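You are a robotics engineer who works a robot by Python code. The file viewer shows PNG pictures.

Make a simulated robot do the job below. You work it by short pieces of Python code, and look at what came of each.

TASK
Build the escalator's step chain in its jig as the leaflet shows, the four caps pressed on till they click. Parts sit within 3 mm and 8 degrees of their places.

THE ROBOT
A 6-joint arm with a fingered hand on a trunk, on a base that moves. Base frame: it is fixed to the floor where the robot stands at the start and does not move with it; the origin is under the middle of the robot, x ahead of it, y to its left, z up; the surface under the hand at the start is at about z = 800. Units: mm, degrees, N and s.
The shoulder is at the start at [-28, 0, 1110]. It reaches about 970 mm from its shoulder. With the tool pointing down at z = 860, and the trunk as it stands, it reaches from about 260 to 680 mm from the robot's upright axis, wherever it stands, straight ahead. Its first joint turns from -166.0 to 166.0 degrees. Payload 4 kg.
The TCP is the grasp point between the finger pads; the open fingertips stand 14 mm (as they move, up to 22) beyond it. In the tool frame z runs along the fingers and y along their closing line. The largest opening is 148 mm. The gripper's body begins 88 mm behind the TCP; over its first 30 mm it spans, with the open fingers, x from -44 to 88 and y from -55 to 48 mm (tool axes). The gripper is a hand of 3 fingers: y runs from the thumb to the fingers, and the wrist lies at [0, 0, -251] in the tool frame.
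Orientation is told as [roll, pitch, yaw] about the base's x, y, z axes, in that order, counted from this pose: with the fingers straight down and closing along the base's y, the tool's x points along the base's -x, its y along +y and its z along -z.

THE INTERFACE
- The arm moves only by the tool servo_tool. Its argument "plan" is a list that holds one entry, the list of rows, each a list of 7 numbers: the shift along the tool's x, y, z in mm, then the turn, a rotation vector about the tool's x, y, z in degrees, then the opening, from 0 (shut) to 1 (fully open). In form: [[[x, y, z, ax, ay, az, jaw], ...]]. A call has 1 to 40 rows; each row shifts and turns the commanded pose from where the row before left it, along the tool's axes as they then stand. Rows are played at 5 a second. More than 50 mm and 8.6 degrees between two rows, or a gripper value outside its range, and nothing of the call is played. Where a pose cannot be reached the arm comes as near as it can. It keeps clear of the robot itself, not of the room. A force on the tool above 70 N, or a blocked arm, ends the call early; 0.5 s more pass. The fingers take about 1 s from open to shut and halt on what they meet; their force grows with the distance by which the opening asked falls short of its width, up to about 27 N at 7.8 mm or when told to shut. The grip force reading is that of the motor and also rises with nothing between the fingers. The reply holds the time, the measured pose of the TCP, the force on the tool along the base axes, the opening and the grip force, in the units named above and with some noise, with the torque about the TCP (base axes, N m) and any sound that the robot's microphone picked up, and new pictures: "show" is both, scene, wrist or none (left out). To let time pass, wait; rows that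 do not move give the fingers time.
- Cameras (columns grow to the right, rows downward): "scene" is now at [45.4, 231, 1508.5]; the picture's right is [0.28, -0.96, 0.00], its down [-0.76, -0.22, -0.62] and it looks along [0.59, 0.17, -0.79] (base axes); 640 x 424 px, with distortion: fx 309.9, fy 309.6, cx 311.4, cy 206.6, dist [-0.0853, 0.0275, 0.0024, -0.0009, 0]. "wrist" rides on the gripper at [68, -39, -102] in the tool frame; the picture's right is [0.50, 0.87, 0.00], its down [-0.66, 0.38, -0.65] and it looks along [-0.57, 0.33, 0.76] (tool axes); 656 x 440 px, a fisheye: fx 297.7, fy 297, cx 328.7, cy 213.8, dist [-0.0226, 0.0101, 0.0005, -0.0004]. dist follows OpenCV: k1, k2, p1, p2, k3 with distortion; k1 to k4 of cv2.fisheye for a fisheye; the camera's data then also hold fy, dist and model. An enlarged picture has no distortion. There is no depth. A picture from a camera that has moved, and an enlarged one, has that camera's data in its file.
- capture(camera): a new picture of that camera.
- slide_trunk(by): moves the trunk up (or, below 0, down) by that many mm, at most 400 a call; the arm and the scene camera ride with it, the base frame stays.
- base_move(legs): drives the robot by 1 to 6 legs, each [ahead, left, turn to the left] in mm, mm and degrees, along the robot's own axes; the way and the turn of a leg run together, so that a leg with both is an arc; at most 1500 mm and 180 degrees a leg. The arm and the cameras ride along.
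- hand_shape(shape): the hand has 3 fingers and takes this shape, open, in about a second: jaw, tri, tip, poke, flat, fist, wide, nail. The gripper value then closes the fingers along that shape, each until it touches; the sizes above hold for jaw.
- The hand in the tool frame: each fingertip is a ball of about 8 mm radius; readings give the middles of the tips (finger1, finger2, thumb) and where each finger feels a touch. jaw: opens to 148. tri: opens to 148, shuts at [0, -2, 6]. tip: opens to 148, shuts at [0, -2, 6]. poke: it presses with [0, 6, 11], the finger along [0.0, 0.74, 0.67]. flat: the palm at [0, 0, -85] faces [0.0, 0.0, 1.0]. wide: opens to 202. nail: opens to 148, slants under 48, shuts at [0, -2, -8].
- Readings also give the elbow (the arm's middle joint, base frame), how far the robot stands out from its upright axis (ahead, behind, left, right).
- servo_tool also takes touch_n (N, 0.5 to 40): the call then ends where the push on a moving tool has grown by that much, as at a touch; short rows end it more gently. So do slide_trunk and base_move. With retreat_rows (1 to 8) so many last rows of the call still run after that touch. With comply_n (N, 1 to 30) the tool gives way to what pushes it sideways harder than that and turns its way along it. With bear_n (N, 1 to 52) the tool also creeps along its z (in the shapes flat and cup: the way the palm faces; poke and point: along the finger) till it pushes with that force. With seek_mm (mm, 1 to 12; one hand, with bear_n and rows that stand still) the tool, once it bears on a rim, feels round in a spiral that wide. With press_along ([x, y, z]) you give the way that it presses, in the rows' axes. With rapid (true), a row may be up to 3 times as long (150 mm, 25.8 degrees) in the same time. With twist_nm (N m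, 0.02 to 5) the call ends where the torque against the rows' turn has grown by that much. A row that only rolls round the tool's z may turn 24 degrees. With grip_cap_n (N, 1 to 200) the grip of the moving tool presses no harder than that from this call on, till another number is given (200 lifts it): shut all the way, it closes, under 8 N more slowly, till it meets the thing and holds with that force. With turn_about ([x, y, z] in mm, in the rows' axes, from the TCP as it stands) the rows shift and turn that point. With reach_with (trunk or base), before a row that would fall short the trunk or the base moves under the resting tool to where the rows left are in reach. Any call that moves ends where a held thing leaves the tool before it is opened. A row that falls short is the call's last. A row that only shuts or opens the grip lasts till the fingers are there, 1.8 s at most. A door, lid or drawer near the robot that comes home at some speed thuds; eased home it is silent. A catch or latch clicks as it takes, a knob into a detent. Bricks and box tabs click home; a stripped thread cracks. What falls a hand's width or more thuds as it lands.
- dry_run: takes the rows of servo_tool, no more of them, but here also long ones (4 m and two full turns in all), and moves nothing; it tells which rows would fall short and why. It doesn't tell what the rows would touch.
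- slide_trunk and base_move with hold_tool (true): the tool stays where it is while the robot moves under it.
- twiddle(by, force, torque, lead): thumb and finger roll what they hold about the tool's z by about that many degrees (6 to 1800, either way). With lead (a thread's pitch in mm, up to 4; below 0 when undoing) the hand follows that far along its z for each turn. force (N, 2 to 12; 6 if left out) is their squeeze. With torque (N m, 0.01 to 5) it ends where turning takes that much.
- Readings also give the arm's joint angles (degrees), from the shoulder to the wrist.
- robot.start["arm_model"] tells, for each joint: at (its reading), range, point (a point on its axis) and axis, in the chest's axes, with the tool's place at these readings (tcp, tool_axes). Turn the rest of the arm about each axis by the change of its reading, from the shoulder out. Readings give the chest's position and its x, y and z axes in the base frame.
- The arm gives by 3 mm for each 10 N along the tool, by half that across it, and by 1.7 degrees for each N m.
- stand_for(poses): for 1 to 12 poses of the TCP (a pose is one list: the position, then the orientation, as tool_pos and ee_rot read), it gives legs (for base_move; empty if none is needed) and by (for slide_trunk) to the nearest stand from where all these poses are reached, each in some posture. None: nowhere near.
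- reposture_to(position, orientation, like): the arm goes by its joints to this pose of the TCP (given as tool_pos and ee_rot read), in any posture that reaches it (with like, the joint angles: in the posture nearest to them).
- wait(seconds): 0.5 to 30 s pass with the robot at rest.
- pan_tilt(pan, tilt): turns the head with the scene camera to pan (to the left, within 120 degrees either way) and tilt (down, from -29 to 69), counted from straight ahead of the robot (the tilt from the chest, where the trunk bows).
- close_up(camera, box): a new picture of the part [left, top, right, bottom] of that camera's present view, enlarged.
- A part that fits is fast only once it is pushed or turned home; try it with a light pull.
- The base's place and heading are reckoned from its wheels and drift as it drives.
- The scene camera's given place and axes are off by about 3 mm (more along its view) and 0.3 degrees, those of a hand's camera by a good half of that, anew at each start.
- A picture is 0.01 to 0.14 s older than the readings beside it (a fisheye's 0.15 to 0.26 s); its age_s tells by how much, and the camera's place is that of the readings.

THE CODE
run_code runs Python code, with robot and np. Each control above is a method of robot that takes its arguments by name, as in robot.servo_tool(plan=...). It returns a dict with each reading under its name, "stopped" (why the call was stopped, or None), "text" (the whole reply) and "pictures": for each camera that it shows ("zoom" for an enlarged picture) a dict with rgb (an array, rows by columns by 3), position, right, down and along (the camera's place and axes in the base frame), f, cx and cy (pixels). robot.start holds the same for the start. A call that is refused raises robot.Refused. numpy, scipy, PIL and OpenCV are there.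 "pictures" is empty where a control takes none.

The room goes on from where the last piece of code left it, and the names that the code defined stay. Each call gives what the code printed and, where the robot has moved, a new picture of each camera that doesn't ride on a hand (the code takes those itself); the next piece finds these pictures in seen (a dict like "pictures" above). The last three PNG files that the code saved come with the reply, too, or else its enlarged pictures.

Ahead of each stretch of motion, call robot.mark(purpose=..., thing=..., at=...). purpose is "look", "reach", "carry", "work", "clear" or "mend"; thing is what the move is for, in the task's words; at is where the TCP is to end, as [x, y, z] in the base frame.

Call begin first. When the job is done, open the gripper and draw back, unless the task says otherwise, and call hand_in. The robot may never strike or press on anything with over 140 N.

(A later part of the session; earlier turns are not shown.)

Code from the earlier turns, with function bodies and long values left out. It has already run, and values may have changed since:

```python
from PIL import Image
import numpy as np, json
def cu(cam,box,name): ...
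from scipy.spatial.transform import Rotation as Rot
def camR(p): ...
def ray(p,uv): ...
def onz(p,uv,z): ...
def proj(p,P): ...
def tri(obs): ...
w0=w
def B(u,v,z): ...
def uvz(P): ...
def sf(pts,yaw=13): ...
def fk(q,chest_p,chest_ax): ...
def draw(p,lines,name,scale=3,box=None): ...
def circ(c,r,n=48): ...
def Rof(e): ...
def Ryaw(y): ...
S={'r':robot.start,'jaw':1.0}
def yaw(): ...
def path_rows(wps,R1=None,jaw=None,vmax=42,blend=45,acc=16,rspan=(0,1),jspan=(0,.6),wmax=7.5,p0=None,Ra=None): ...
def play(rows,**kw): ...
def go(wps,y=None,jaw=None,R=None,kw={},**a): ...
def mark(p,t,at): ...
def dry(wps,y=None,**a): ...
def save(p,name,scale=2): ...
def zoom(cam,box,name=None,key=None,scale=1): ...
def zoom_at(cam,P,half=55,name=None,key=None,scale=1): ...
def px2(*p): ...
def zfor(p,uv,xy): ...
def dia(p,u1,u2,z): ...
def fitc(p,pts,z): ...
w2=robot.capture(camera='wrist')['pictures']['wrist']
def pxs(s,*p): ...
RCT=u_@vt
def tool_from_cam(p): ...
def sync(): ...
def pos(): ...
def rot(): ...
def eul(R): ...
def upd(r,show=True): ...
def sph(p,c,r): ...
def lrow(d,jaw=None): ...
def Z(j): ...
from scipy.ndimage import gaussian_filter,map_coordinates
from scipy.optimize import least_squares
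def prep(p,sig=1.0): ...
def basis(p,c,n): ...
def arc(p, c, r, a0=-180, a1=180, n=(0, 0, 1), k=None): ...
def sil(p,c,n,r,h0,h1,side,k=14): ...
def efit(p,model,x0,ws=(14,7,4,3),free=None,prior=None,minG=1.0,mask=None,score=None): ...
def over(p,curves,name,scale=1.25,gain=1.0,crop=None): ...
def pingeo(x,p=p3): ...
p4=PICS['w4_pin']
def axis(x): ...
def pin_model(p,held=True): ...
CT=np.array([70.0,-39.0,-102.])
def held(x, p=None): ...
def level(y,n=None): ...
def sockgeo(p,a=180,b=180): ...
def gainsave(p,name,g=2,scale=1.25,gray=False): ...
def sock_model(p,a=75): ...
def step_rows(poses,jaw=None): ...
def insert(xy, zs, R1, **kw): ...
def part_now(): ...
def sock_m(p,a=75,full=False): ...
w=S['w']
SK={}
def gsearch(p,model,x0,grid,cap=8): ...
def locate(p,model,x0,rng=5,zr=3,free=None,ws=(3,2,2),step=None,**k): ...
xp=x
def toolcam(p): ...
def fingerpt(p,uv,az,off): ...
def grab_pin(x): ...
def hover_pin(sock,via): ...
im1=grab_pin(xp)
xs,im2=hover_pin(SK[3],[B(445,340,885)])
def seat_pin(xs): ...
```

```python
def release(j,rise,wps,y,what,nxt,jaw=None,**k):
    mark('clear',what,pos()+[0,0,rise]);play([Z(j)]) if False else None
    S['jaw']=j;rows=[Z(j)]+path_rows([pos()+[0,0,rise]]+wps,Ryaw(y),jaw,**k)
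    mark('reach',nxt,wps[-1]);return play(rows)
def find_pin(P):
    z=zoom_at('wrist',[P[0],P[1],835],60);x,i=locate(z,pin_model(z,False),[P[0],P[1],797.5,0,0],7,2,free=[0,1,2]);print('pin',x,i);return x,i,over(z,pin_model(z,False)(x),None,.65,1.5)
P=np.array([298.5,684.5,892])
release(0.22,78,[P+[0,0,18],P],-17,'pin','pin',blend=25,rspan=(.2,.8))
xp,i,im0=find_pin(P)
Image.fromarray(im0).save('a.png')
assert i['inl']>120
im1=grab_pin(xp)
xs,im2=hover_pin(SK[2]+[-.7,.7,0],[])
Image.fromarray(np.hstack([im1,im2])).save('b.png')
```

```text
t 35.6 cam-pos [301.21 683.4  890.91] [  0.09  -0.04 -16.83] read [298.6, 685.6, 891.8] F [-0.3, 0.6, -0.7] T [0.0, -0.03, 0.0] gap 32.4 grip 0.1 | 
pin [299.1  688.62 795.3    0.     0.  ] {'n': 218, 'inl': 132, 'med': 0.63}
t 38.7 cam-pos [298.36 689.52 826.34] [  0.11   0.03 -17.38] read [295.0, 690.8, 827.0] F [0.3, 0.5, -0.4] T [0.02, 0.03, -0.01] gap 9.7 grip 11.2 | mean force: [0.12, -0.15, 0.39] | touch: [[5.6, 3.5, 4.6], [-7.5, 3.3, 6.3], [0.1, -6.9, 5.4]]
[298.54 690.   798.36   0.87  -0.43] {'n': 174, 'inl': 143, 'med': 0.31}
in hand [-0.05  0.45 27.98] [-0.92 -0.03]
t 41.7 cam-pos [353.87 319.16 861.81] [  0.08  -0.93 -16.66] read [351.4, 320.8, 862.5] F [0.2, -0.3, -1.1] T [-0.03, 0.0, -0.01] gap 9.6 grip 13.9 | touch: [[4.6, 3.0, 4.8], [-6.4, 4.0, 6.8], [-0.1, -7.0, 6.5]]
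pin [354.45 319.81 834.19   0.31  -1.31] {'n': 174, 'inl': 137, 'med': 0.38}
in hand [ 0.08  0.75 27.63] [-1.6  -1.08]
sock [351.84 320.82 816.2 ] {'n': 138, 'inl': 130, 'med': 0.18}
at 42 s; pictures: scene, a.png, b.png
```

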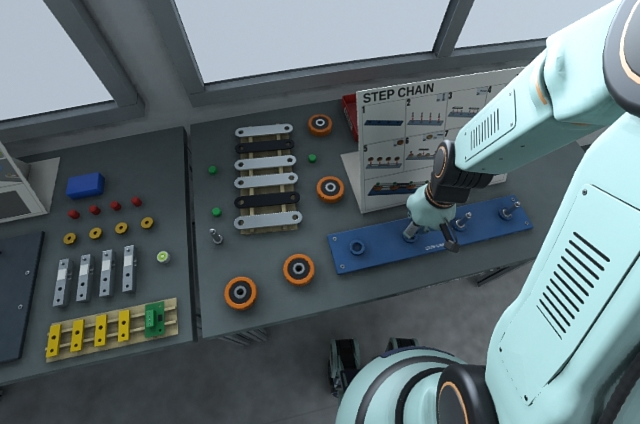

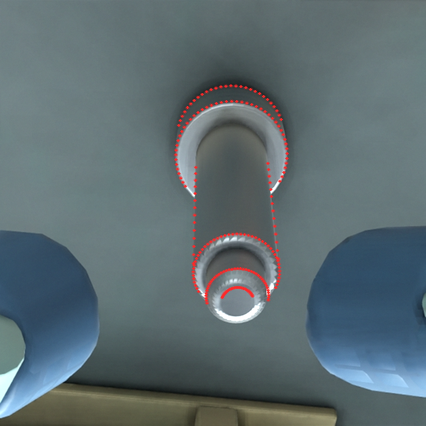

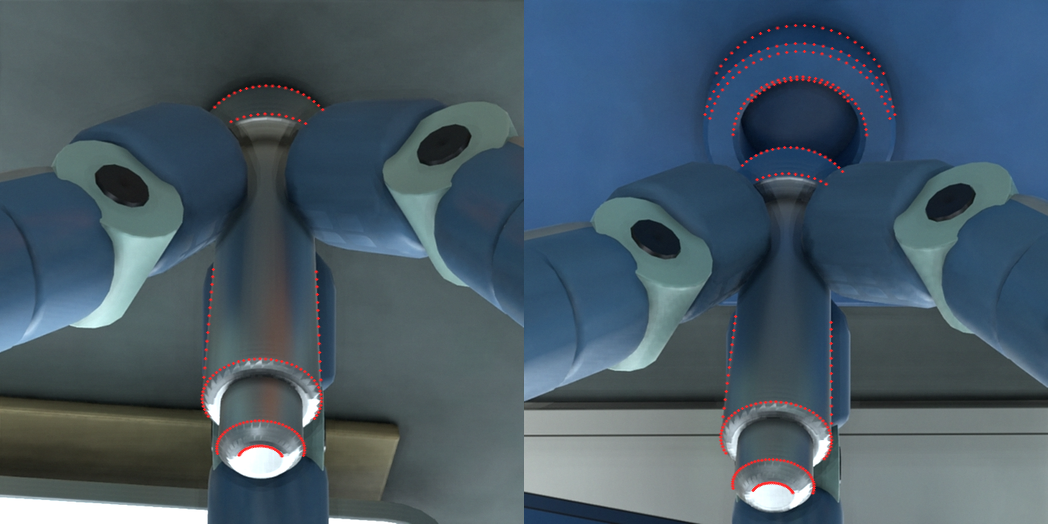

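```python
dz=seat_pin(xs);SK[2]=(SK[2]+xs)/2
im0=np.array(Image.open('a.png'))
assert dz<-6.5
P=np.array([342.3,786.,892])
release(0.22,78,[P+[0,0,18],P],-17,'pin','pin',blend=25,rspan=(.2,.8))
xp,i,_=find_pin(P)
assert i['inl']>120
im1=grab_pin(xp)
xs,im2=hover_pin(SK[1]+[-.7,.7,0],[])
Image.fromarray(np.hstack([im0,im1,im2])).save('a.png')
```

```text
t 43.7 cam-pos [351.75 322.43 836.74] [ -1.38  -1.41 -17.15] read [348.8, 323.9, 839.4] F [-0.2, 0.1, -0.1] T [-0.04, -0.04, -0.01] gap 10.5 grip 14.3 | touch: [[5.4, 2.5, 5.2], [-6.4, 2.9, 5.1], [0.1, -7.3, 4.2]] | stopped in row 6: the force on the tool changed by as much as was asked; the commanded pose now lies on the row's line, as far along as the tool got
pin [351.67 322.16 809.29   1.08  -0.13] {'n': 174, 'inl': 149, 'med': 0.35} sock [354.31 322.79 816.2 ] {'n': 60, 'inl': 50, 'med': 0.35} foot vs rim [-2.64 -0.63 -6.91]
t 48.2 cam-pos [338.73 784.49 891.34] [ -0.16  -0.12 -16.85] read [337.1, 786.7, 891.9] F [0.3, -0.1, 0.4] T [-0.01, 0.0, -0.02] gap 33.2 grip 0.1 | 
pin [343.09 783.23 793.84   0.     0.  ] {'n': 218, 'inl': 126, 'med': 0.54}
t 50.6 cam-pos [346.71 783.97 824.73] [  0.37   0.02 -17.36] read [343.8, 786.3, 825.8] F [-0.4, -0.5, 0.9] T [0.02, 0.01, 0.01] gap 9.0 grip 9.5 | mean force: [0.22, 0.31, 0.7] | touch: [[8.3, 3.0, 5.8], [-3.9, 2.5, 6.4], [0.3, -6.8, 6.6]]
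[345.28 785.03 796.75   0.48   0.05] {'n': 174, 'inl': 132, 'med': 0.46}
in hand [ 1.67  0.41 27.98] [-0.42  0.56]
t 53.5 cam-pos [322.2  450.12 861.4 ] [  0.34  -0.46 -16.68] read [320.2, 450.9, 860.6] F [0.8, 0.8, -0.9] T [-0.04, 0.01, -0.01] gap 8.7 grip 14.5 | touch: [[8.4, 3.4, 6.0], [-4.1, 1.8, 5.8], [1.0, -6.7, 6.5]]
pin [320.94 450.86 834.8   -2.12  -0.17] {'n': 174, 'inl': 142, 'med': 0.38}
in hand [ 1.64  0.19 26.59] [ 1.52 -0.43]
sock [321.4  452.25 818.78] {'n': 138, 'inl': 136, 'med': 0.22}
at 54 s; pictures: scene, a.png
```

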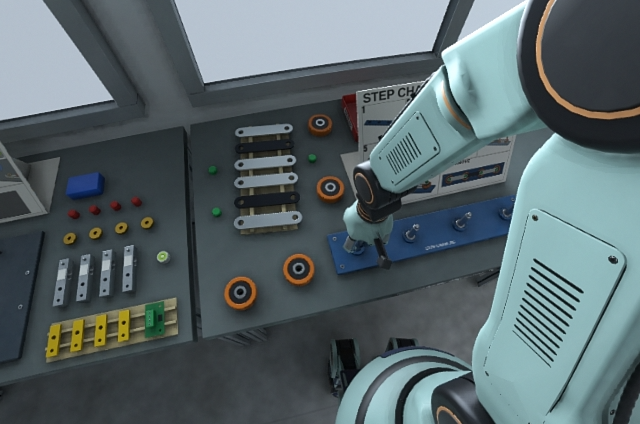

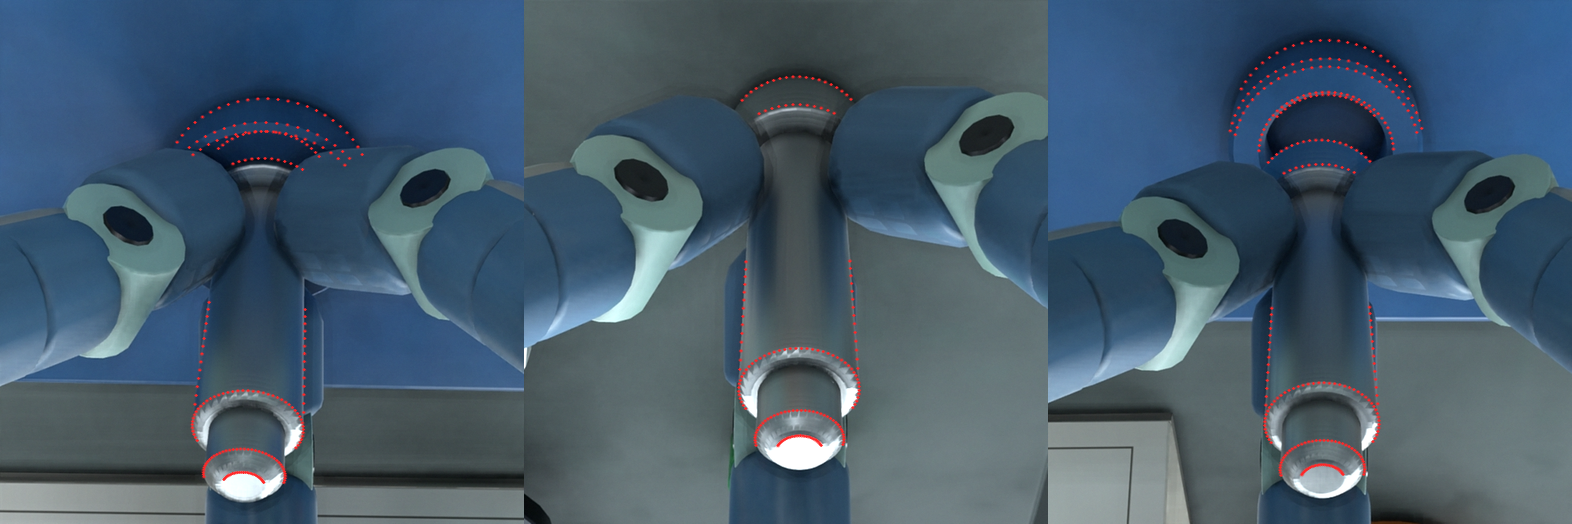

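```python
dz=seat_pin(xs);SK[1]=(SK[1]+xs)/2
zr=zoom('scene',[222,160,316,240],'b.png','rack',2)
```

```text
t 55.2 cam-pos [324.5  453.41 845.15] [ -0.18   1.7  -17.24] read [321.7, 454.1, 845.7] F [-1.3, -1.4, 0.3] T [-0.01, 0.01, 0.01] gap 8.6 grip 14.4 | touch: [[8.3, 2.7, 5.3], [-4.2, 1.8, 5.2], [0.8, -7.0, 6.1]] | stopped in row 5: the force on the tool changed by as much as was asked; the commanded pose now lies on the row's line, as far along as the tool got
pin [321.96 454.06 818.62   0.    -0.37] {'n': 174, 'inl': 143, 'med': 0.37} sock [322.23 453.76 818.78] {'n': 60, 'inl': 50, 'med': 0.18} foot vs rim [-0.27  0.3  -0.16]
at 55 s; pictures: scene, a.png, b.png
```

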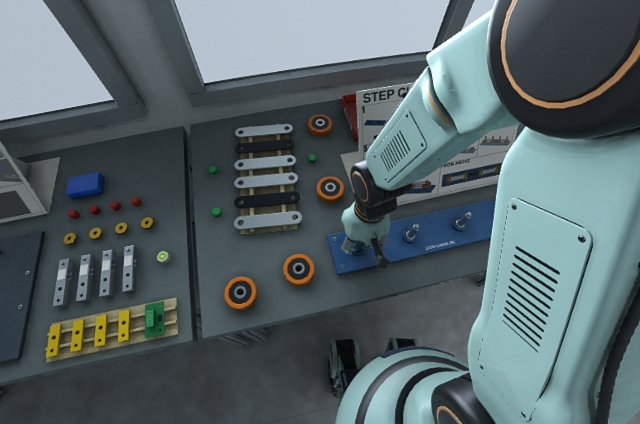

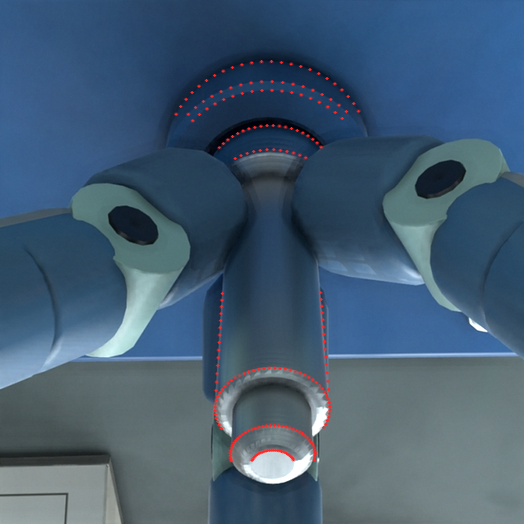

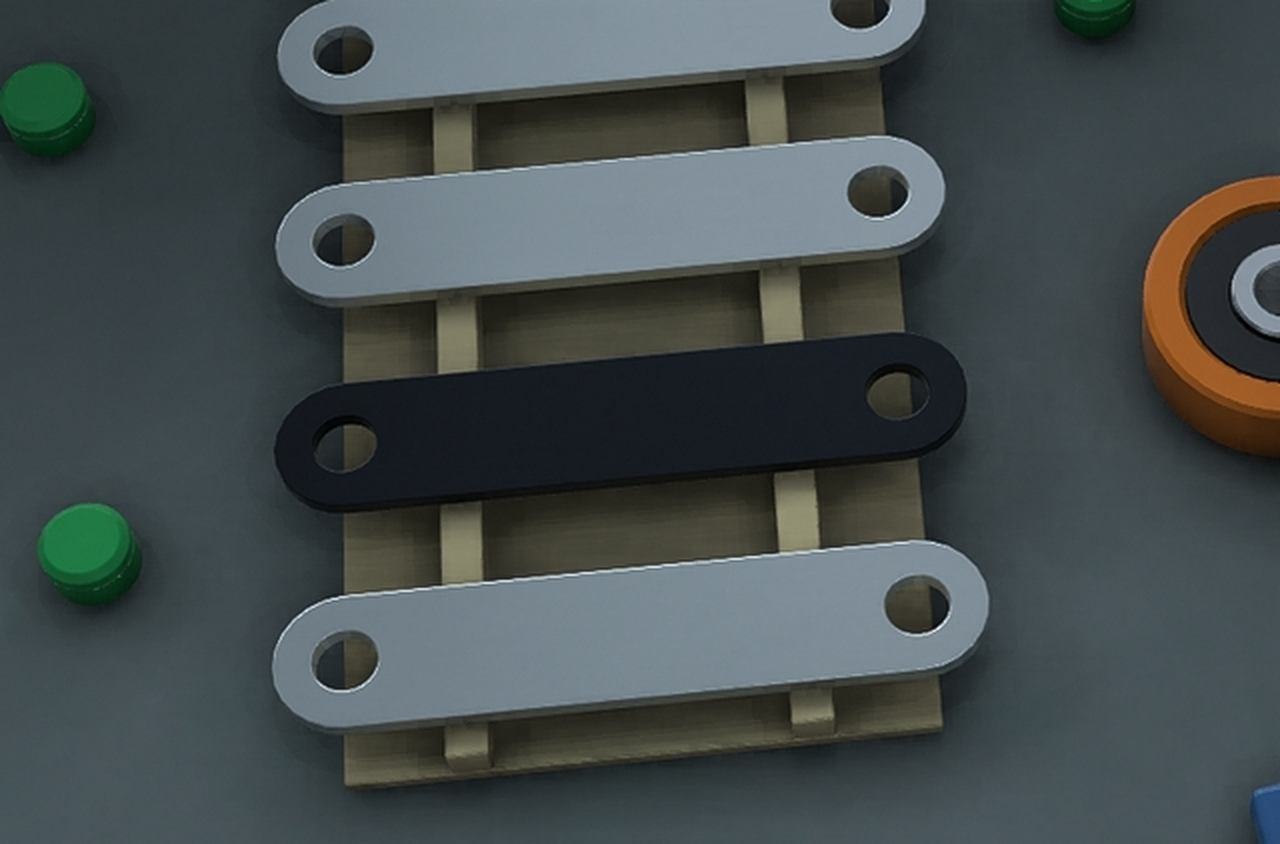

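```python
q=zoom_at('wrist',[317,452,822],50);gainsave(q,'a.png',scale=1.3)
x2,i2=locate(q,lambda x:sock_m(q,55)(x)[:4],xs,3,2);print(x2,i2)
for z in (-1,-.5,0,.5):
    m=lambda x:[arc(q,np.array(x[:3])+[0,0,.4],11,-45,45)];print(z,efit(q,m,[322,454,x2[2]+z],free=[0,1],ws=(6,3,2)))
print(S['r']['text'])
```

```text
[322.03 453.75 819.27] {'n': 94, 'inl': 88, 'med': 0.22}
-1 (array([322.16, 454.15, 818.27]), {'n': 18, 'inl': 18, 'med': 0.21})
-0.5 (array([321.92, 454.09, 818.77]), {'n': 18, 'inl': 18, 'med': 0.19})
0 (array([321.69, 454.03, 819.27]), {'n': 18, 'inl': 18, 'med': 0.16})
0.5 (array([321.45, 453.98, 819.77]), {'n': 18, 'inl': 18, 'med': 0.14})
time: 55.2
tool_pos: [321.7, 454.1, 845.7]
ee_rot: [-0.2, 1.5, -17.2]
force: [-1.3, -1.4, 0.3]
wrist_torque: [-0.01, 0.01, 0.01]
finger_gap: 8.6
grasp_force: 14.4
shape: jaw
fingertips: [[11.8, 6.1, 5.6], [-7.7, 5.3, 5.4], [0.9, -11.8, 6.5]]
touch: [[8.3, 2.7, 5.3], [-4.2, 1.8, 5.2], [0.8, -7.0, 6.1]]
joint angles: [-17.7, 20.9, 0.0, 136.1, -6.3, 16.7, -49.0]
elbow: [211.7, 399.7, 1419.8]
joints allow a turn about the tool's z of: [220.0, -120.0]
trunk travel left (down, up): [-261.0, 55.0]
robot x, y, heading: [31.0, 347.7, 0.4]
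stands out: [352.0, 287.0, 335.0, 260.0]
chest position: [-25.8, 347.6, 1113.9]
chest axes: [[0.9894, 0.0041, -0.1454], [-0.0042, 1.0, 0.0], [0.1454, 0.0006, 0.9894]]
head pan, tilt: [0.0, 61.9]
stopped in row 5: the force on the tool changed by as much as was asked; the commanded pose now lies on the row's line, as far along as the tool got
at 55 s; pictures: a.png
```

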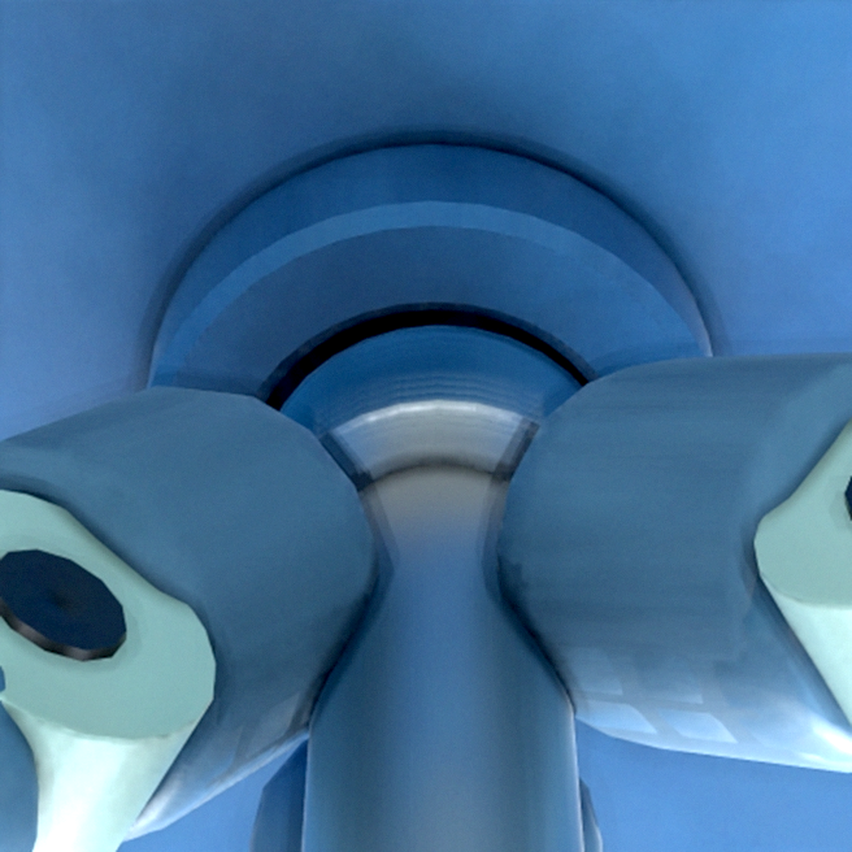

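```python
mark('carry','pin',pos()+[-.5,-.5,-9])
r=play([lrow([-.55,-.5,0.3]),lrow([0,0,-3]),lrow([0,0,-4]),lrow([0,0,-3]),lrow([0,0,-2.5])],touch_n=5)
zz=zoom_at('wrist',pos()-[0,0,5],85);xh,i=efit(zz,pin_model(zz),np.r_[part_now(),0,0]);print(xh,i);over(zz,[],'a.png',.8,1.5);
```

```text
t 56.8 cam-pos [323.8  450.88 836.25] [ -0.23   1.67 -17.17] read [322.7, 452.2, 837.1] F [-0.6, 1.2, 0.4] T [-0.01, 0.01, -0.01] gap 8.6 grip 14.0 | touch: [[7.9, 2.8, 5.3], [-5.1, 2.0, 4.8], [1.7, -7.0, 6.2]] | stopped in row 5: the force on the tool changed by as much as was asked; the commanded pose now lies on the row's line, as far along as the tool got
[321.97 451.32 809.67  -0.26   0.27] {'n': 174, 'inl': 129, 'med': 0.61}
at 57 s; pictures: scene, a.png
```

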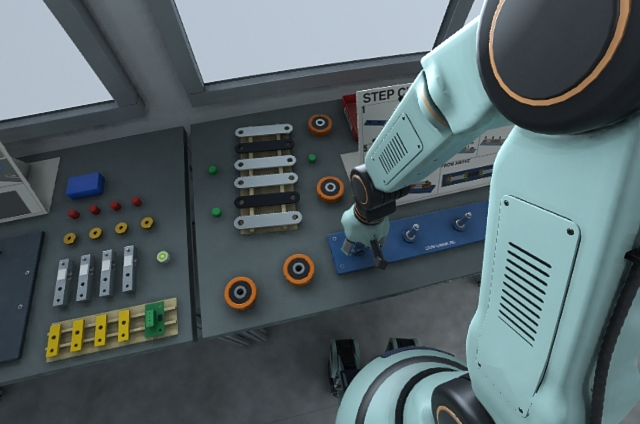

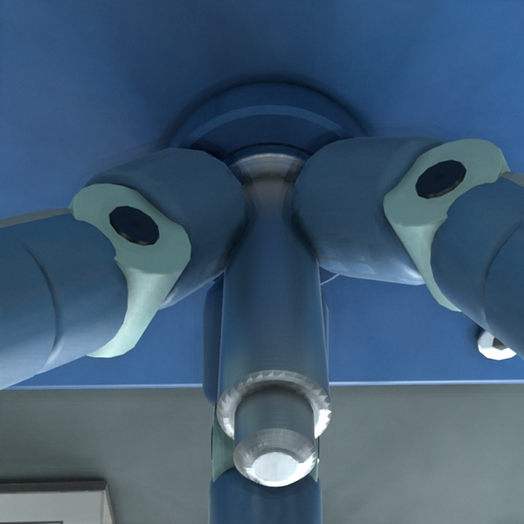

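```python
H={1:[(346,660),(918,604)],2:[(345,444),(897,392)],3:[(344,240),(878,191)],4:[(343,50),(860,3)]}
for z in (810,815,820):
    for k,(l,r_) in H.items():
        a_,b_=onz(zr,px2(*l),z),onz(zr,px2(*r_),z);d=a_-b_
        print(z,k,(a_+b_)/2,uvz((a_+b_)/2),round(np.linalg.norm(d),1),round(np.degrees(np.arctan2(d[1],d[0]))-90,1))
print('width',np.linalg.norm(onz(zr,px2(626,567),815)-onz(zr,px2(636,697),815)),'len',np.linalg.norm(onz(zr,px2(273,667),815)-onz(zr,px2(988,598),815)))
c1=(onz(zr,px2(346,660),815)+onz(zr,px2(918,604),815))/2
print('rails',[np.linalg.norm(onz(zr,px2(*u),810)-onz(zr,px2(*v),810)) for u,v in [((441,540),(820,505)),((483,536),(777,509))]])
print('base corner',onz(zr,px2(346,785),801),onz(zr,px2(942,726),801),'in wrist earlier',uvz(onz(w,pxs(1.5,808,353),815)))
```

```text
810 1 [398.43 665.92 810.  ] [539.   558.29 810.  ] 134.1 6.5
810 2 [456.05 672.67 810.  ] [596.64 551.8  810.  ] 134.0 6.5
810 3 [514.49 679.4  810.  ] [655.09 545.1  810.  ] 134.1 6.5
810 4 [572.84 686.15 810.  ] [713.45 538.46 810.  ] 134.2 6.7
815 1 [396.04 665.14 815.  ] [536.49 558.06 815.  ] 133.1 6.5
815 2 [453.24 671.83 815.  ] [593.71 551.62 815.  ] 133.0 6.5
815 3 [511.25 678.51 815.  ] [651.73 544.98 815.  ] 133.2 6.5
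815 4 [569.18 685.22 815.  ] [709.67 538.38 815.  ] 133.3 6.7
820 1 [393.64 664.35 820.  ] [533.97 557.84 820.  ] 132.1 6.5
820 2 [450.42 670.99 820.  ] [590.78 551.44 820.  ] 132.1 6.5
820 3 [508.01 677.63 820.  ] [648.37 544.85 820.  ] 132.2 6.5
820 4 [565.51 684.29 820.  ] [705.89 538.3  820.  ] 132.3 6.7
width 33.878546073701294 len 166.38158120770288
rails [np.float64(90.43002471681088), np.float64(70.14658489957095)]
base corner [363.09 731.26 801.  ] [378.62 593.3  801.  ] in wrist earlier [537.14 627.76 815.  ]
at 57 s; pictures: none, as the robot has not moved
```

```python
def e2(deg): return np.array([np.cos(np.radians(deg)),np.sin(np.radians(deg)),0])
PL={1:np.array([396.5,665.3,814]),2:np.array([453.8,672,814]),3:np.array([511.9,678.7,814]),4:np.array([569.9,685.4,814])}
P=PL[1]+9*e2(6.5)+[0,0,46]
release(0.22,75,[P+[-15,-60,45],P],-83.5,'pin','grey plate',jaw=0.37,blend=30,rspan=(.2,.9),jspan=(.3,.8))
print(S['r']['fingertips']);save(S['w'],'w.png',1.6)
```

```text
t 61.2 cam-pos [404.83 665.03 859.33] [  0.15  -0.11 -83.35] read [403.9, 667.8, 859.9] F [0.2, 1.0, -0.9] T [0.0, -0.01, 0.02] gap 53.1 grip 0.1 | 
[[30.2, 19.1, 6.0], [-31.2, 18.1, 6.4], [-0.4, -34.5, 6.4]]
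at 61 s; pictures: scene, w.png
```

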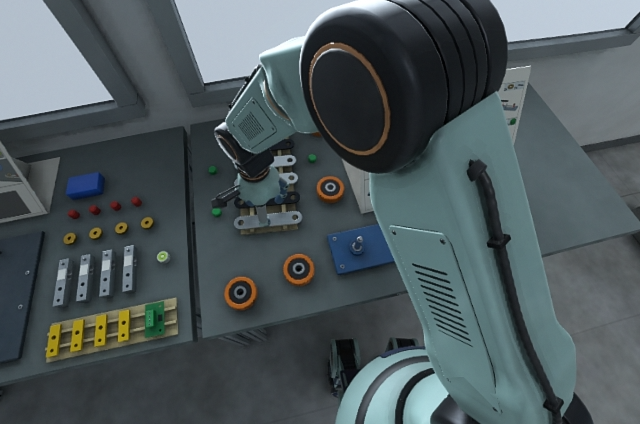

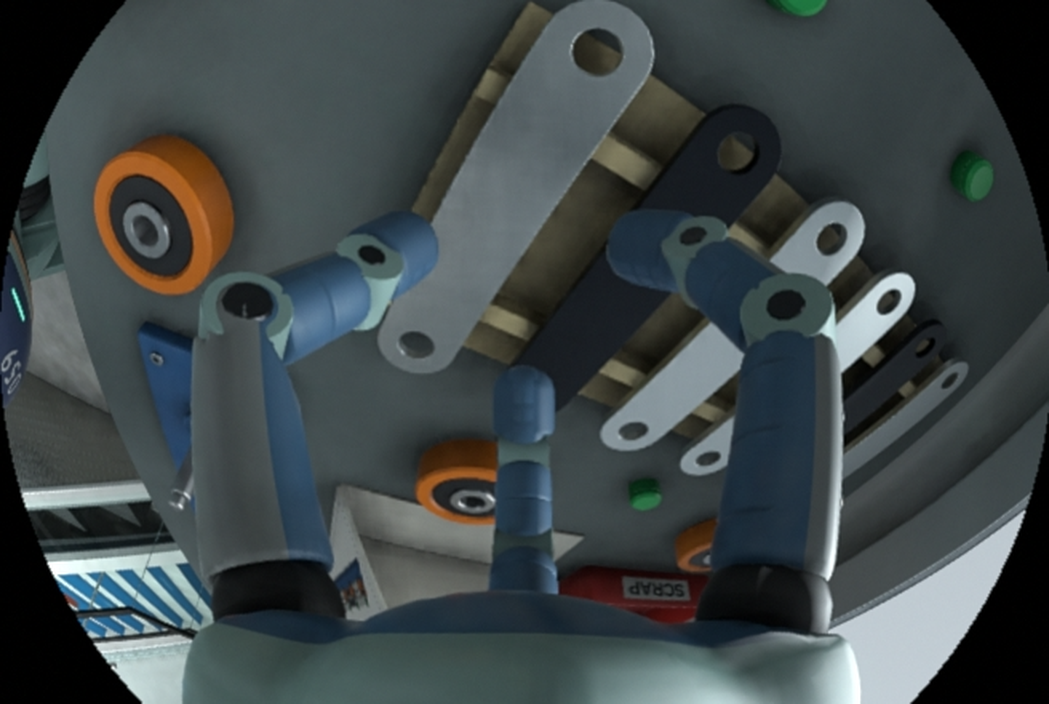

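```python
def edges(p,curves,w,minG=1.0):
    g=prep(p);H,W=g.shape[:2]
    cur=[proj(p,L) for L in curves];uv=np.vstack(cur);T=np.vstack([np.gradient(c,axis=0) for c in cur]);T/=np.linalg.norm(T,axis=1,keepdims=True);N=np.c_[-T[:,1],T[:,0]]
    s=np.arange(-w-1,w+1.01,.5);prof=0
    for dt in (-2,0,2):
        Q=uv[:,None]+N[:,None]*s[None,:,None]+T[:,None]*dt
        prof=prof+np.stack([map_coordinates(g[...,c],[Q[...,1],Q[...,0]],order=1,mode='nearest') for c in range(3)],-1)/3
    G=np.linalg.norm(np.gradient(prof,axis=1),axis=2)*2
    Gw=G*np.exp(-.5*(s/w)**2);i=np.argmax(Gw[:,2:-2],1)+2;ar=np.arange(len(i))
    for _ in range(3): i=np.clip(i+(G[ar,i+1]>G[ar,i])*1-((G[ar,i-1]>G[ar,i])&(G[ar,i-1]>G[ar,i+1]))*1,1,len(s)-2)
    den=G[ar,i-1]-2*G[ar,i]+G[ar,i+1];off=s[i]+np.clip(.5*(G[ar,i-1]-G[ar,i+1])/np.minimum(den,-1e-6),-1,1)*.5
    ok=(G[ar,i]>minG)&(uv[:,0]>3)&(uv[:,1]>3)&(uv[:,0]<W-4)&(uv[:,1]<H-4)&(abs(off)<w)
    return uv+N*off[:,None],N,ok
def efitm(pm,x0,ws=(10,5,3,2),free=None,prior=None):
    x=np.array(x0,float);free=list(range(len(x))) if free is None else list(free)
    for w in ws:
        D=[edges(p,m(x),w) for p,m in pm]
        def res(z):
            y=x.copy();y[free]=z
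            r=np.concatenate([((proj(p,np.vstack(m(y)))-E)*N).sum(1)[ok] for (p,m),(E,N,ok) in zip(pm,D)])
            return r if prior is None else np.r_[r,prior(y)]
        sol=least_squares(res,x[free],loss='cauchy',f_scale=max(w/5,.6));x[free]=sol.x
    r=res(sol.x);return x,dict(n=sum(len(d[0]) for d in D),inl=int((abs(r)<1.2).sum()),med=round(float(np.median(abs(r))),2))
# plate: x,y,z (top face middle), heading of its short axis, roll about long axis, pitch, [half pitch, hole r, end r, thickness]
def plateR(x): return (Rot.from_euler('z',x[3],degrees=True)*Rot.from_euler('yx',[x[4],x[5]],degrees=True)).as_matrix()
PG=[66.67,7.6,16.6,5]
def plate_model(p,end,straight=25,hole=(-180,180),outer=True):
    def m(x):
        g=x[6:] if len(x)>6 else PG;R=plateR(x);c=np.array(x[:3])+R[:,1]*g[0]*end;n=R[:,2]
        L=[arc(p,c,g[1],hole[0],hole[1],n)]
        if outer:
            t=np.radians(np.linspace(0,180,37))[:,None];L.append(c+g[2]*(R[:,0]*np.cos(t)+end*R[:,1]*np.sin(t)))
            if straight:
                for sd in (1,-1): L.append(c+sd*g[2]*R[:,0]-end*R[:,1]*np.linspace(2,straight,12)[:,None])
        return L
    return m
w=S['w'];hl,hr=onz(w,pxs(1.6,597,51),814),onz(w,pxs(1.6,415,344),814);d=hl-hr;print(hl,hr,np.linalg.norm(d))
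x0=np.r_[(hl+hr)/2,np.degrees(np.arctan2(d[1],d[0]))-90,0,0]
zl,zr_=zoom_at('wrist',hl,55),zoom_at('wrist',hr,50)
x,i=efitm([(zl,plate_model(zl,1)),(zr_,plate_model(zr_,-1,8))],np.r_[x0,PG],free=[0,1,2,3,7,8]);print(x,i)
Image.fromarray(np.hstack([over(zl,plate_model(zl,1)(x),None,1.1,1.3),over(zr_,plate_model(zr_,-1,8)(x),None,1.1,1.3)])).save('a.png')
```

```text
[382.72 731.56 814.  ] [397.16 599.03 814.  ] 133.30828327715045
[390.82 665.31 814.3    6.42   0.     0.    66.67   7.82  16.85   5.  ] {'n': 266, 'inl': 192, 'med': 0.46}
at 61 s; pictures: a.png
```

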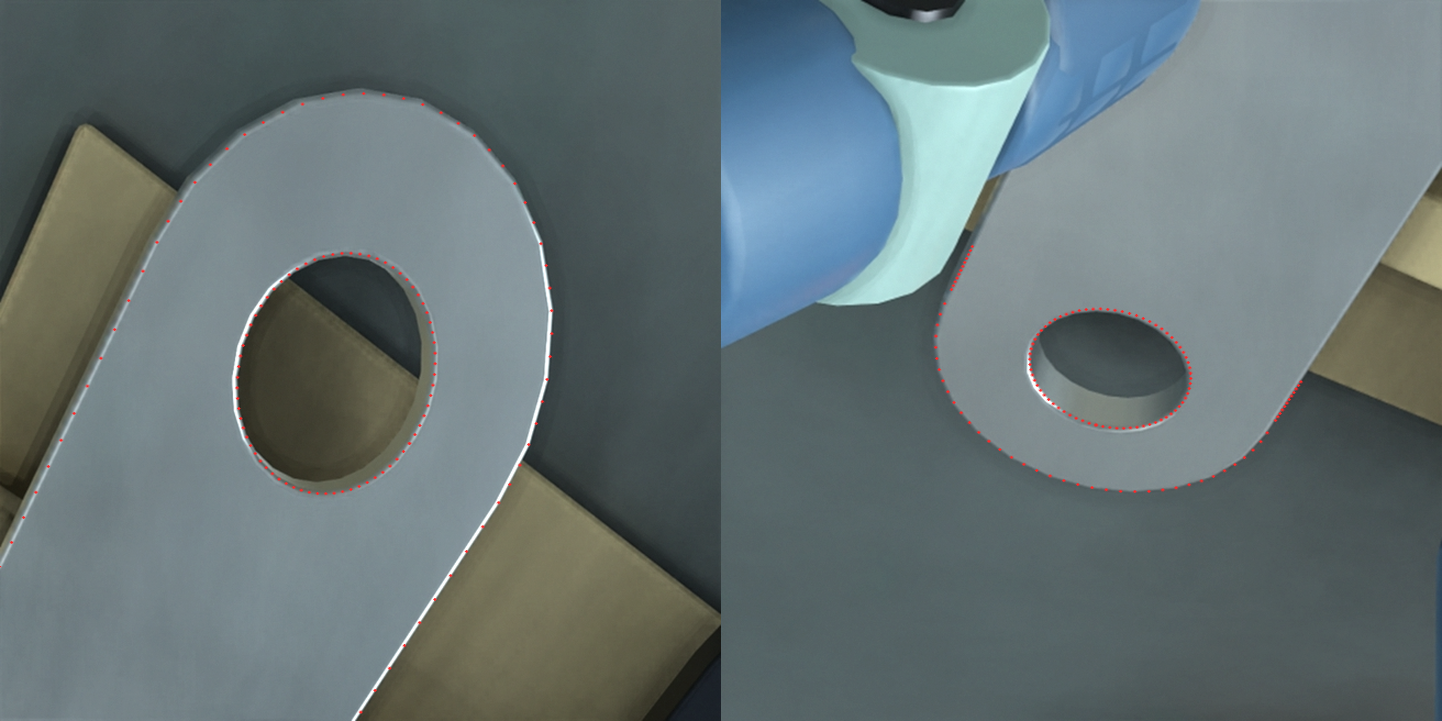

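```python
PG=[66.67,7.8,16.85,5];xpl=x[:6].copy()
def grab_plate(x,dz=4.2,cap=18):
    R1=Ryaw(x[3]-90);c=np.array(x[:3])+8*e2(x[3]);mark('reach','plate',c+[0,0,dz])
    rows=path_rows([c+[0,0,24],c+[0,0,dz+7]],R1,vmax=25,acc=12,blend=12)
    rows+=[[0,0,3,0,0,0,.37],[0,0,2.2,0,0,0,.345],[0,0,1.8,0,0,0,.32],Z(0)]
    r=play(rows,grip_cap_n=cap,touch_n=6);print(r['fingertips']);return r
r=grab_plate(xpl)
save(S['w'],'w.png',1.6)
```

```text
t 63.7 cam-pos [399.59 665.77 824.95] [  0.32   0.06 -83.45] read [397.6, 669.8, 826.1] F [0.5, -0.6, 2.5] T [0.05, -0.06, 0.03] gap 42.9 grip 14.3 | touch: [[14.1, 8.5, 9.1], [-14.6, 7.6, 8.9], [0.6, -26.3, 5.7]] | stopped in row 6: the force on the tool changed by as much as was asked; the commanded pose now lies on the row's line, as far along as the tool got
[[13.4, 13.7, 2.5], [-15.4, 13.3, 1.3], [0.0, -31.1, 6.7]]
at 64 s; pictures: scene, w.png
```

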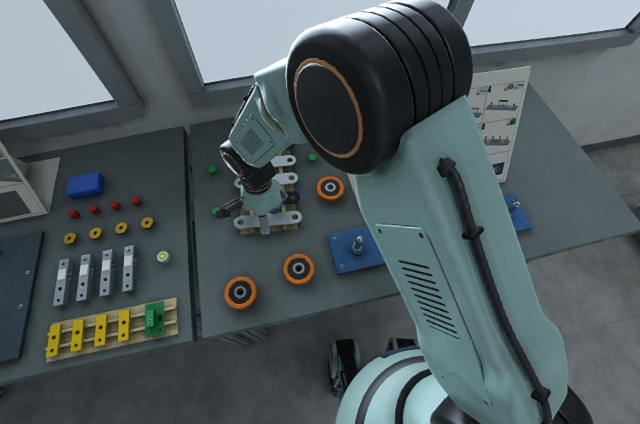

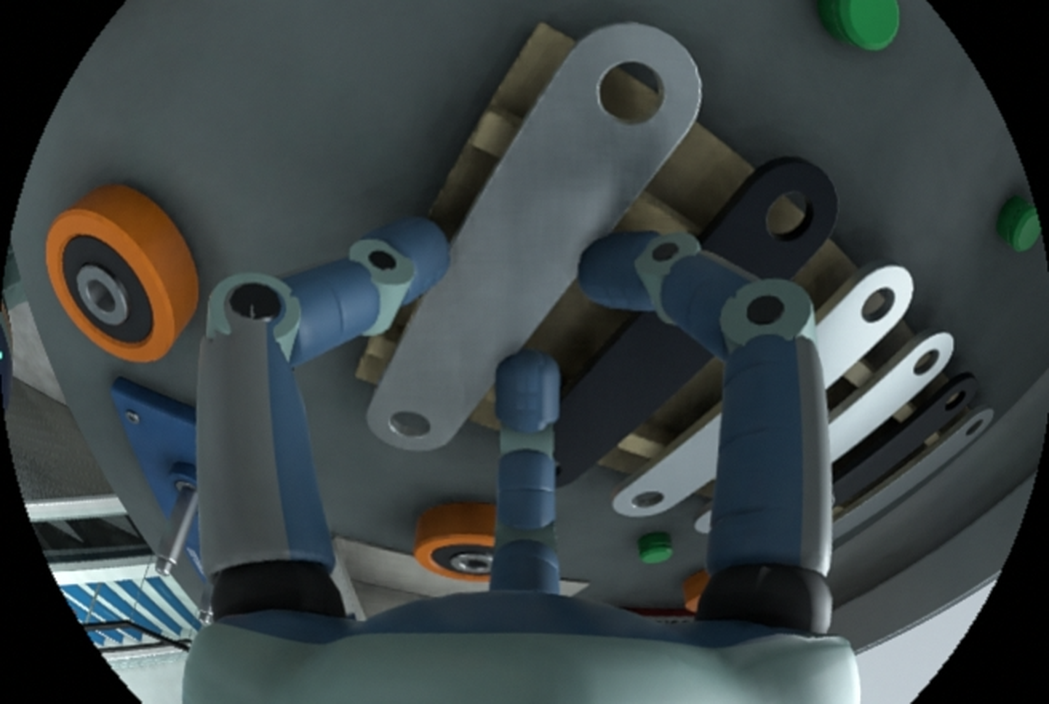

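```python
def fit_plate(x0,free=(0,1,2,3,4,5),ws=(14,8,4,2),st=(25,6),prior=None,sc=.8):
    R=plateR(x0);zl,zr_=zoom_at('wrist',x0[:3]+R[:,1]*60,65),zoom_at('wrist',x0[:3]-R[:,1]*66,50)
    pm=[(zl,plate_model(zl,1,st[0])),(zr_,plate_model(zr_,-1,st[1]))]
    x,i=efitm(pm,x0,ws=ws,free=free,prior=prior);return x,i,np.hstack([over(p,m(x),None,sc,1.3) for p,m in pm])
w=S['w']
for z in (814,817,820):
    hl,hr=onz(w,pxs(1.6,631,93),z),onz(w,pxs(1.6,409,423),z);d=hl-hr;print(z,hl,hr,np.linalg.norm(d))
hl,hr=onz(w,pxs(1.6,631,93),817),onz(w,pxs(1.6,409,423),817);d=hl-hr
x,i,im=fit_plate(np.r_[(hl+hr)/2,np.degrees(np.arctan2(d[1],d[0]))-90,0,0]);print(x,i,rot().T@(x[:3]-pos()));Image.fromarray(im).save('a.png')
hl,hr=onz(w,pxs(1.6,790,213),814),onz(w,pxs(1.6,878,304),814);print(hl,hr)
z2=zoom_at('wrist',hr,55);x3,i3=efitm([(z2,plate_model(z2,1,10))],np.r_[hr-66.67*e2(96.4),6.4,0,0],free=[0,1,2]);print('plate 3',x3,i3)
```

```text
814 [384.56 729.24 814.  ] [399.16 593.02 814.  ] 136.99780394517947
817 [383.7  729.28 817.  ] [397.91 596.68 817.  ] 133.35424532961608
820 [382.84 729.31 820.  ] [396.67 600.34 820.  ] 129.7106867140528
[391.25 663.21 817.84   6.39   1.14   0.03] {'n': 266, 'inl': 200, 'med': 0.44} [-1.6  -8.61  7.06]
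[442.58 736.54 814.  ] [502.92 742.78 814.  ]
plate 3 [508.49 676.16 816.35   6.4    0.     0.  ] {'n': 133, 'inl': 80, 'med': 0.84}
at 64 s; pictures: a.png
```

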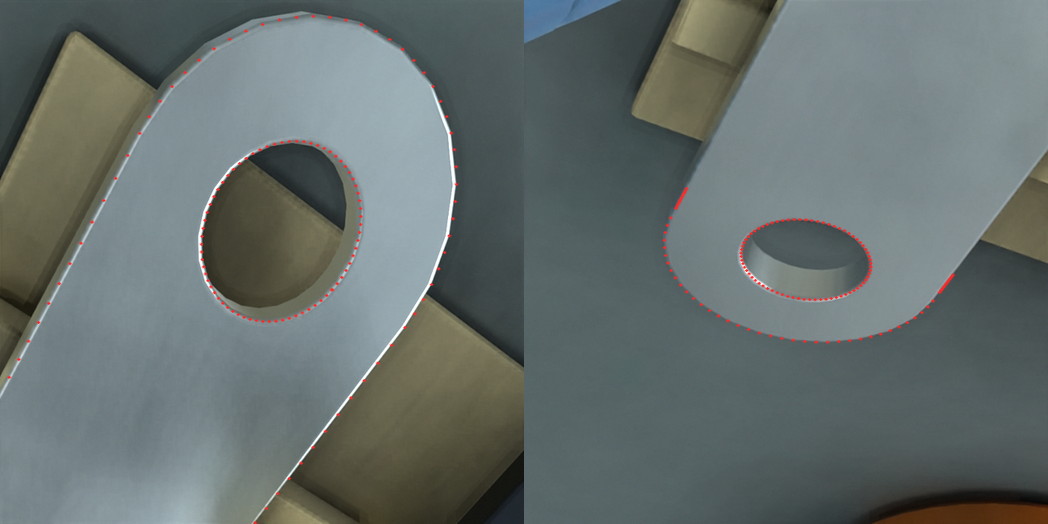

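```python
q=zoom_at('wrist',pos()+[0,0,-5],95);gainsave(q,'a.png',scale=1.5)
q2=zoom_at('scene',pos()+[0,0,5],54,'b.png',None,1.5)
```

```text
at 64 s; pictures: a.png, b.png
```

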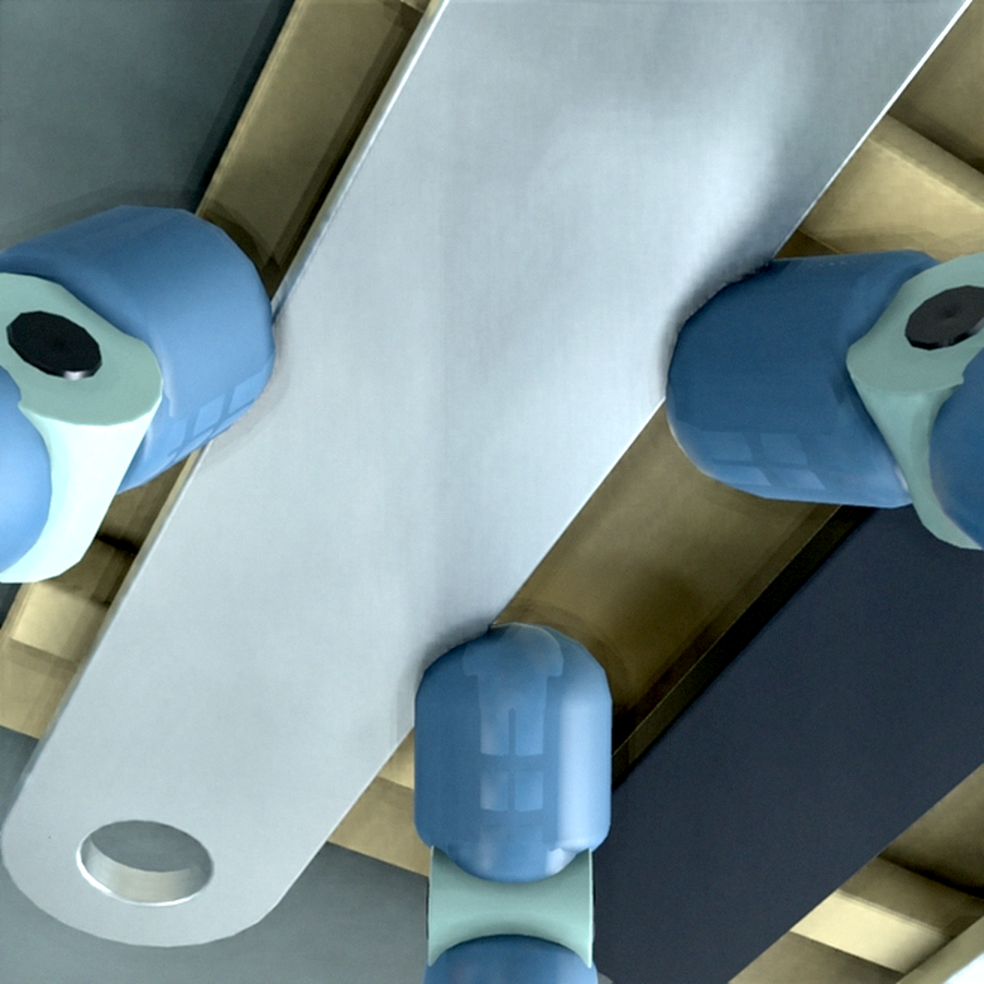

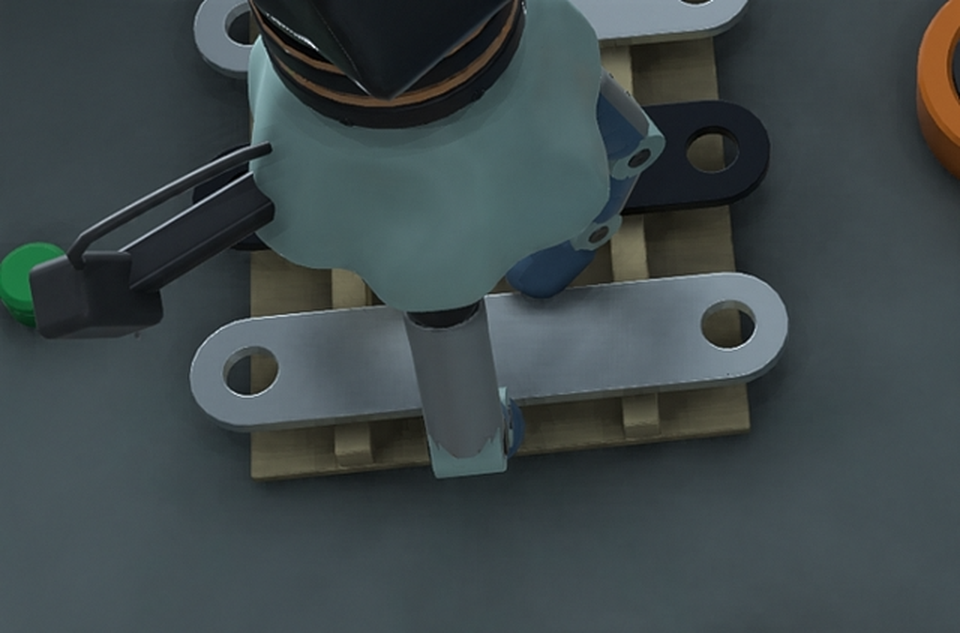

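```python
mark('mend','grey plate',pos()+[0,0,-5])
r=play([Z(.35),Z(.35),[0,0,1.2,0,0,0,.315],[0,0,1.6,0,0,0,.285],[0,0,1.6,0,0,0,.255],[0,0,.8,0,0,0,.225],Z(.19),Z(.19)],grip_cap_n=13);print(r['fingertips'])
x,i,im=fit_plate(np.r_[pos()+rot()@[-1.6,-8.6,2.5],6.4,0,0]);print(x,i,rot().T@(x[:3]-pos()))
q=zoom_at('wrist',pos()+[0,0,-5],95);Image.fromarray(np.hstack([im,over(q,[],None,.8,1.5)])).save('a.png')
```

```text
t 65.7 cam-pos [398.38 666.39 822.68] [  0.28   0.01 -83.32] read [397.4, 669.3, 822.6] F [-1.0, -0.4, 8.6] T [-0.04, 0.02, 0.04] gap 43.4 grip 13.0 | mean force: [-0.75, -0.03, 7.68] | touch: [[14.1, 8.4, 5.9], [-13.9, 7.7, 4.3], [-0.5, -25.6, 4.9]]
[[13.4, 13.7, 2.5], [-13.7, 12.9, 1.3], [-0.2, -30.7, 5.0]]
[390.17 663.67 817.17   6.42   1.21  -0.1 ] {'n': 266, 'inl': 164, 'med': 0.4} [-1.75 -8.5   5.47]
at 66 s; pictures: scene, a.png
```

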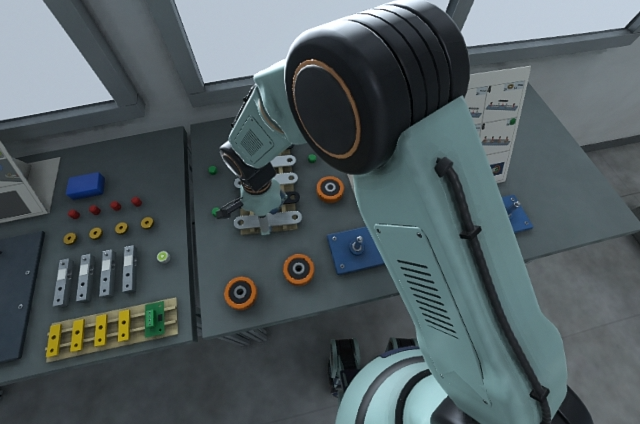

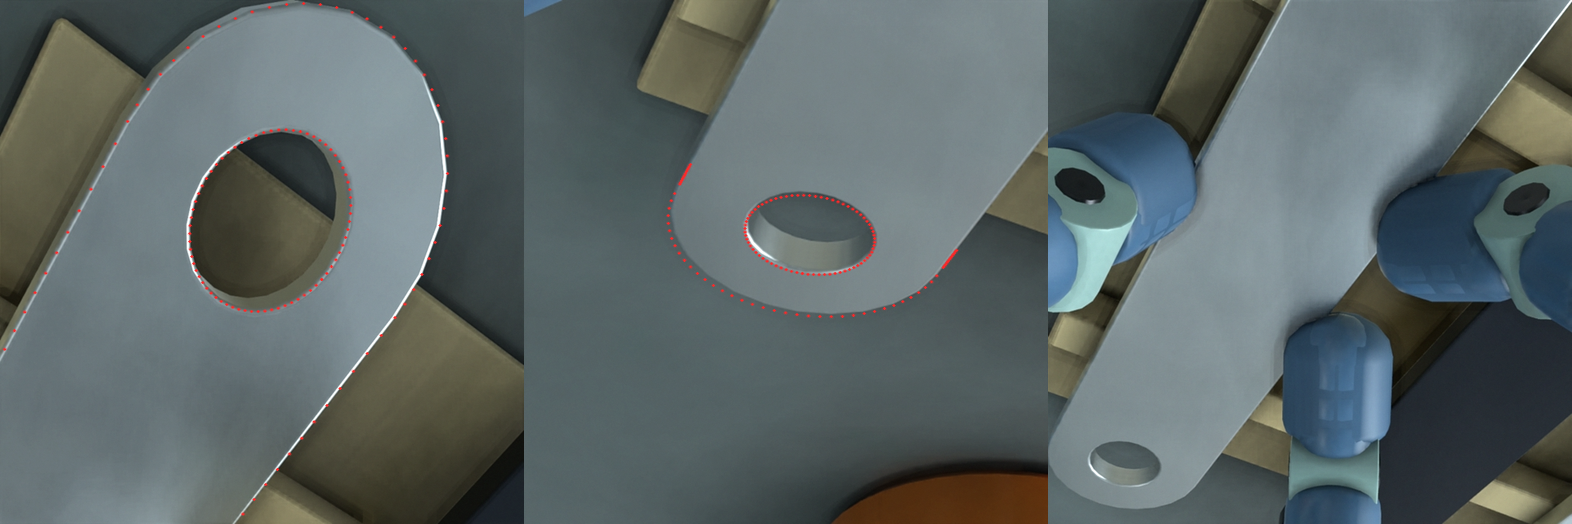

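```python
mark('carry','grey plate',pos()+[0,0,16])
r=play([[0,0,-4,0,0,0,0],[0,0,-6,0,0,0,0],[0,0,-6,0,0,0,0]]);print(r['fingertips'])
x,i,im=fit_plate(np.r_[pos()+rot()@[-1.6,-8.6,5],6.4,0,0]);print(x,i,rot().T@(x[:3]-pos()))
q=zoom_at('wrist',pos()+[0,0,-5],95);Image.fromarray(np.hstack([im,over(q,[],None,.8,1.5)])).save('a.png')
```

```text
t 66.7 cam-pos [398.28 668.02 835.58] [  0.27   0.   -83.38] read [397.4, 670.2, 836.9] F [0.2, -0.1, -1.9] T [-0.01, -0.04, 0.03] gap 42.6 grip 13.0 | touch: [[14.2, 9.4, 7.8], [-13.8, 9.1, 8.2], [0.6, -24.9, 6.5]]
[[13.4, 14.8, 2.4], [-13.8, 14.1, 1.2], [0.3, -29.6, 5.0]]
[390.75 665.47 828.49   6.23   0.1   -0.74] {'n': 266, 'inl': 213, 'med': 0.45} [-1.66 -7.81  7.05]
at 67 s; pictures: scene, a.png
```

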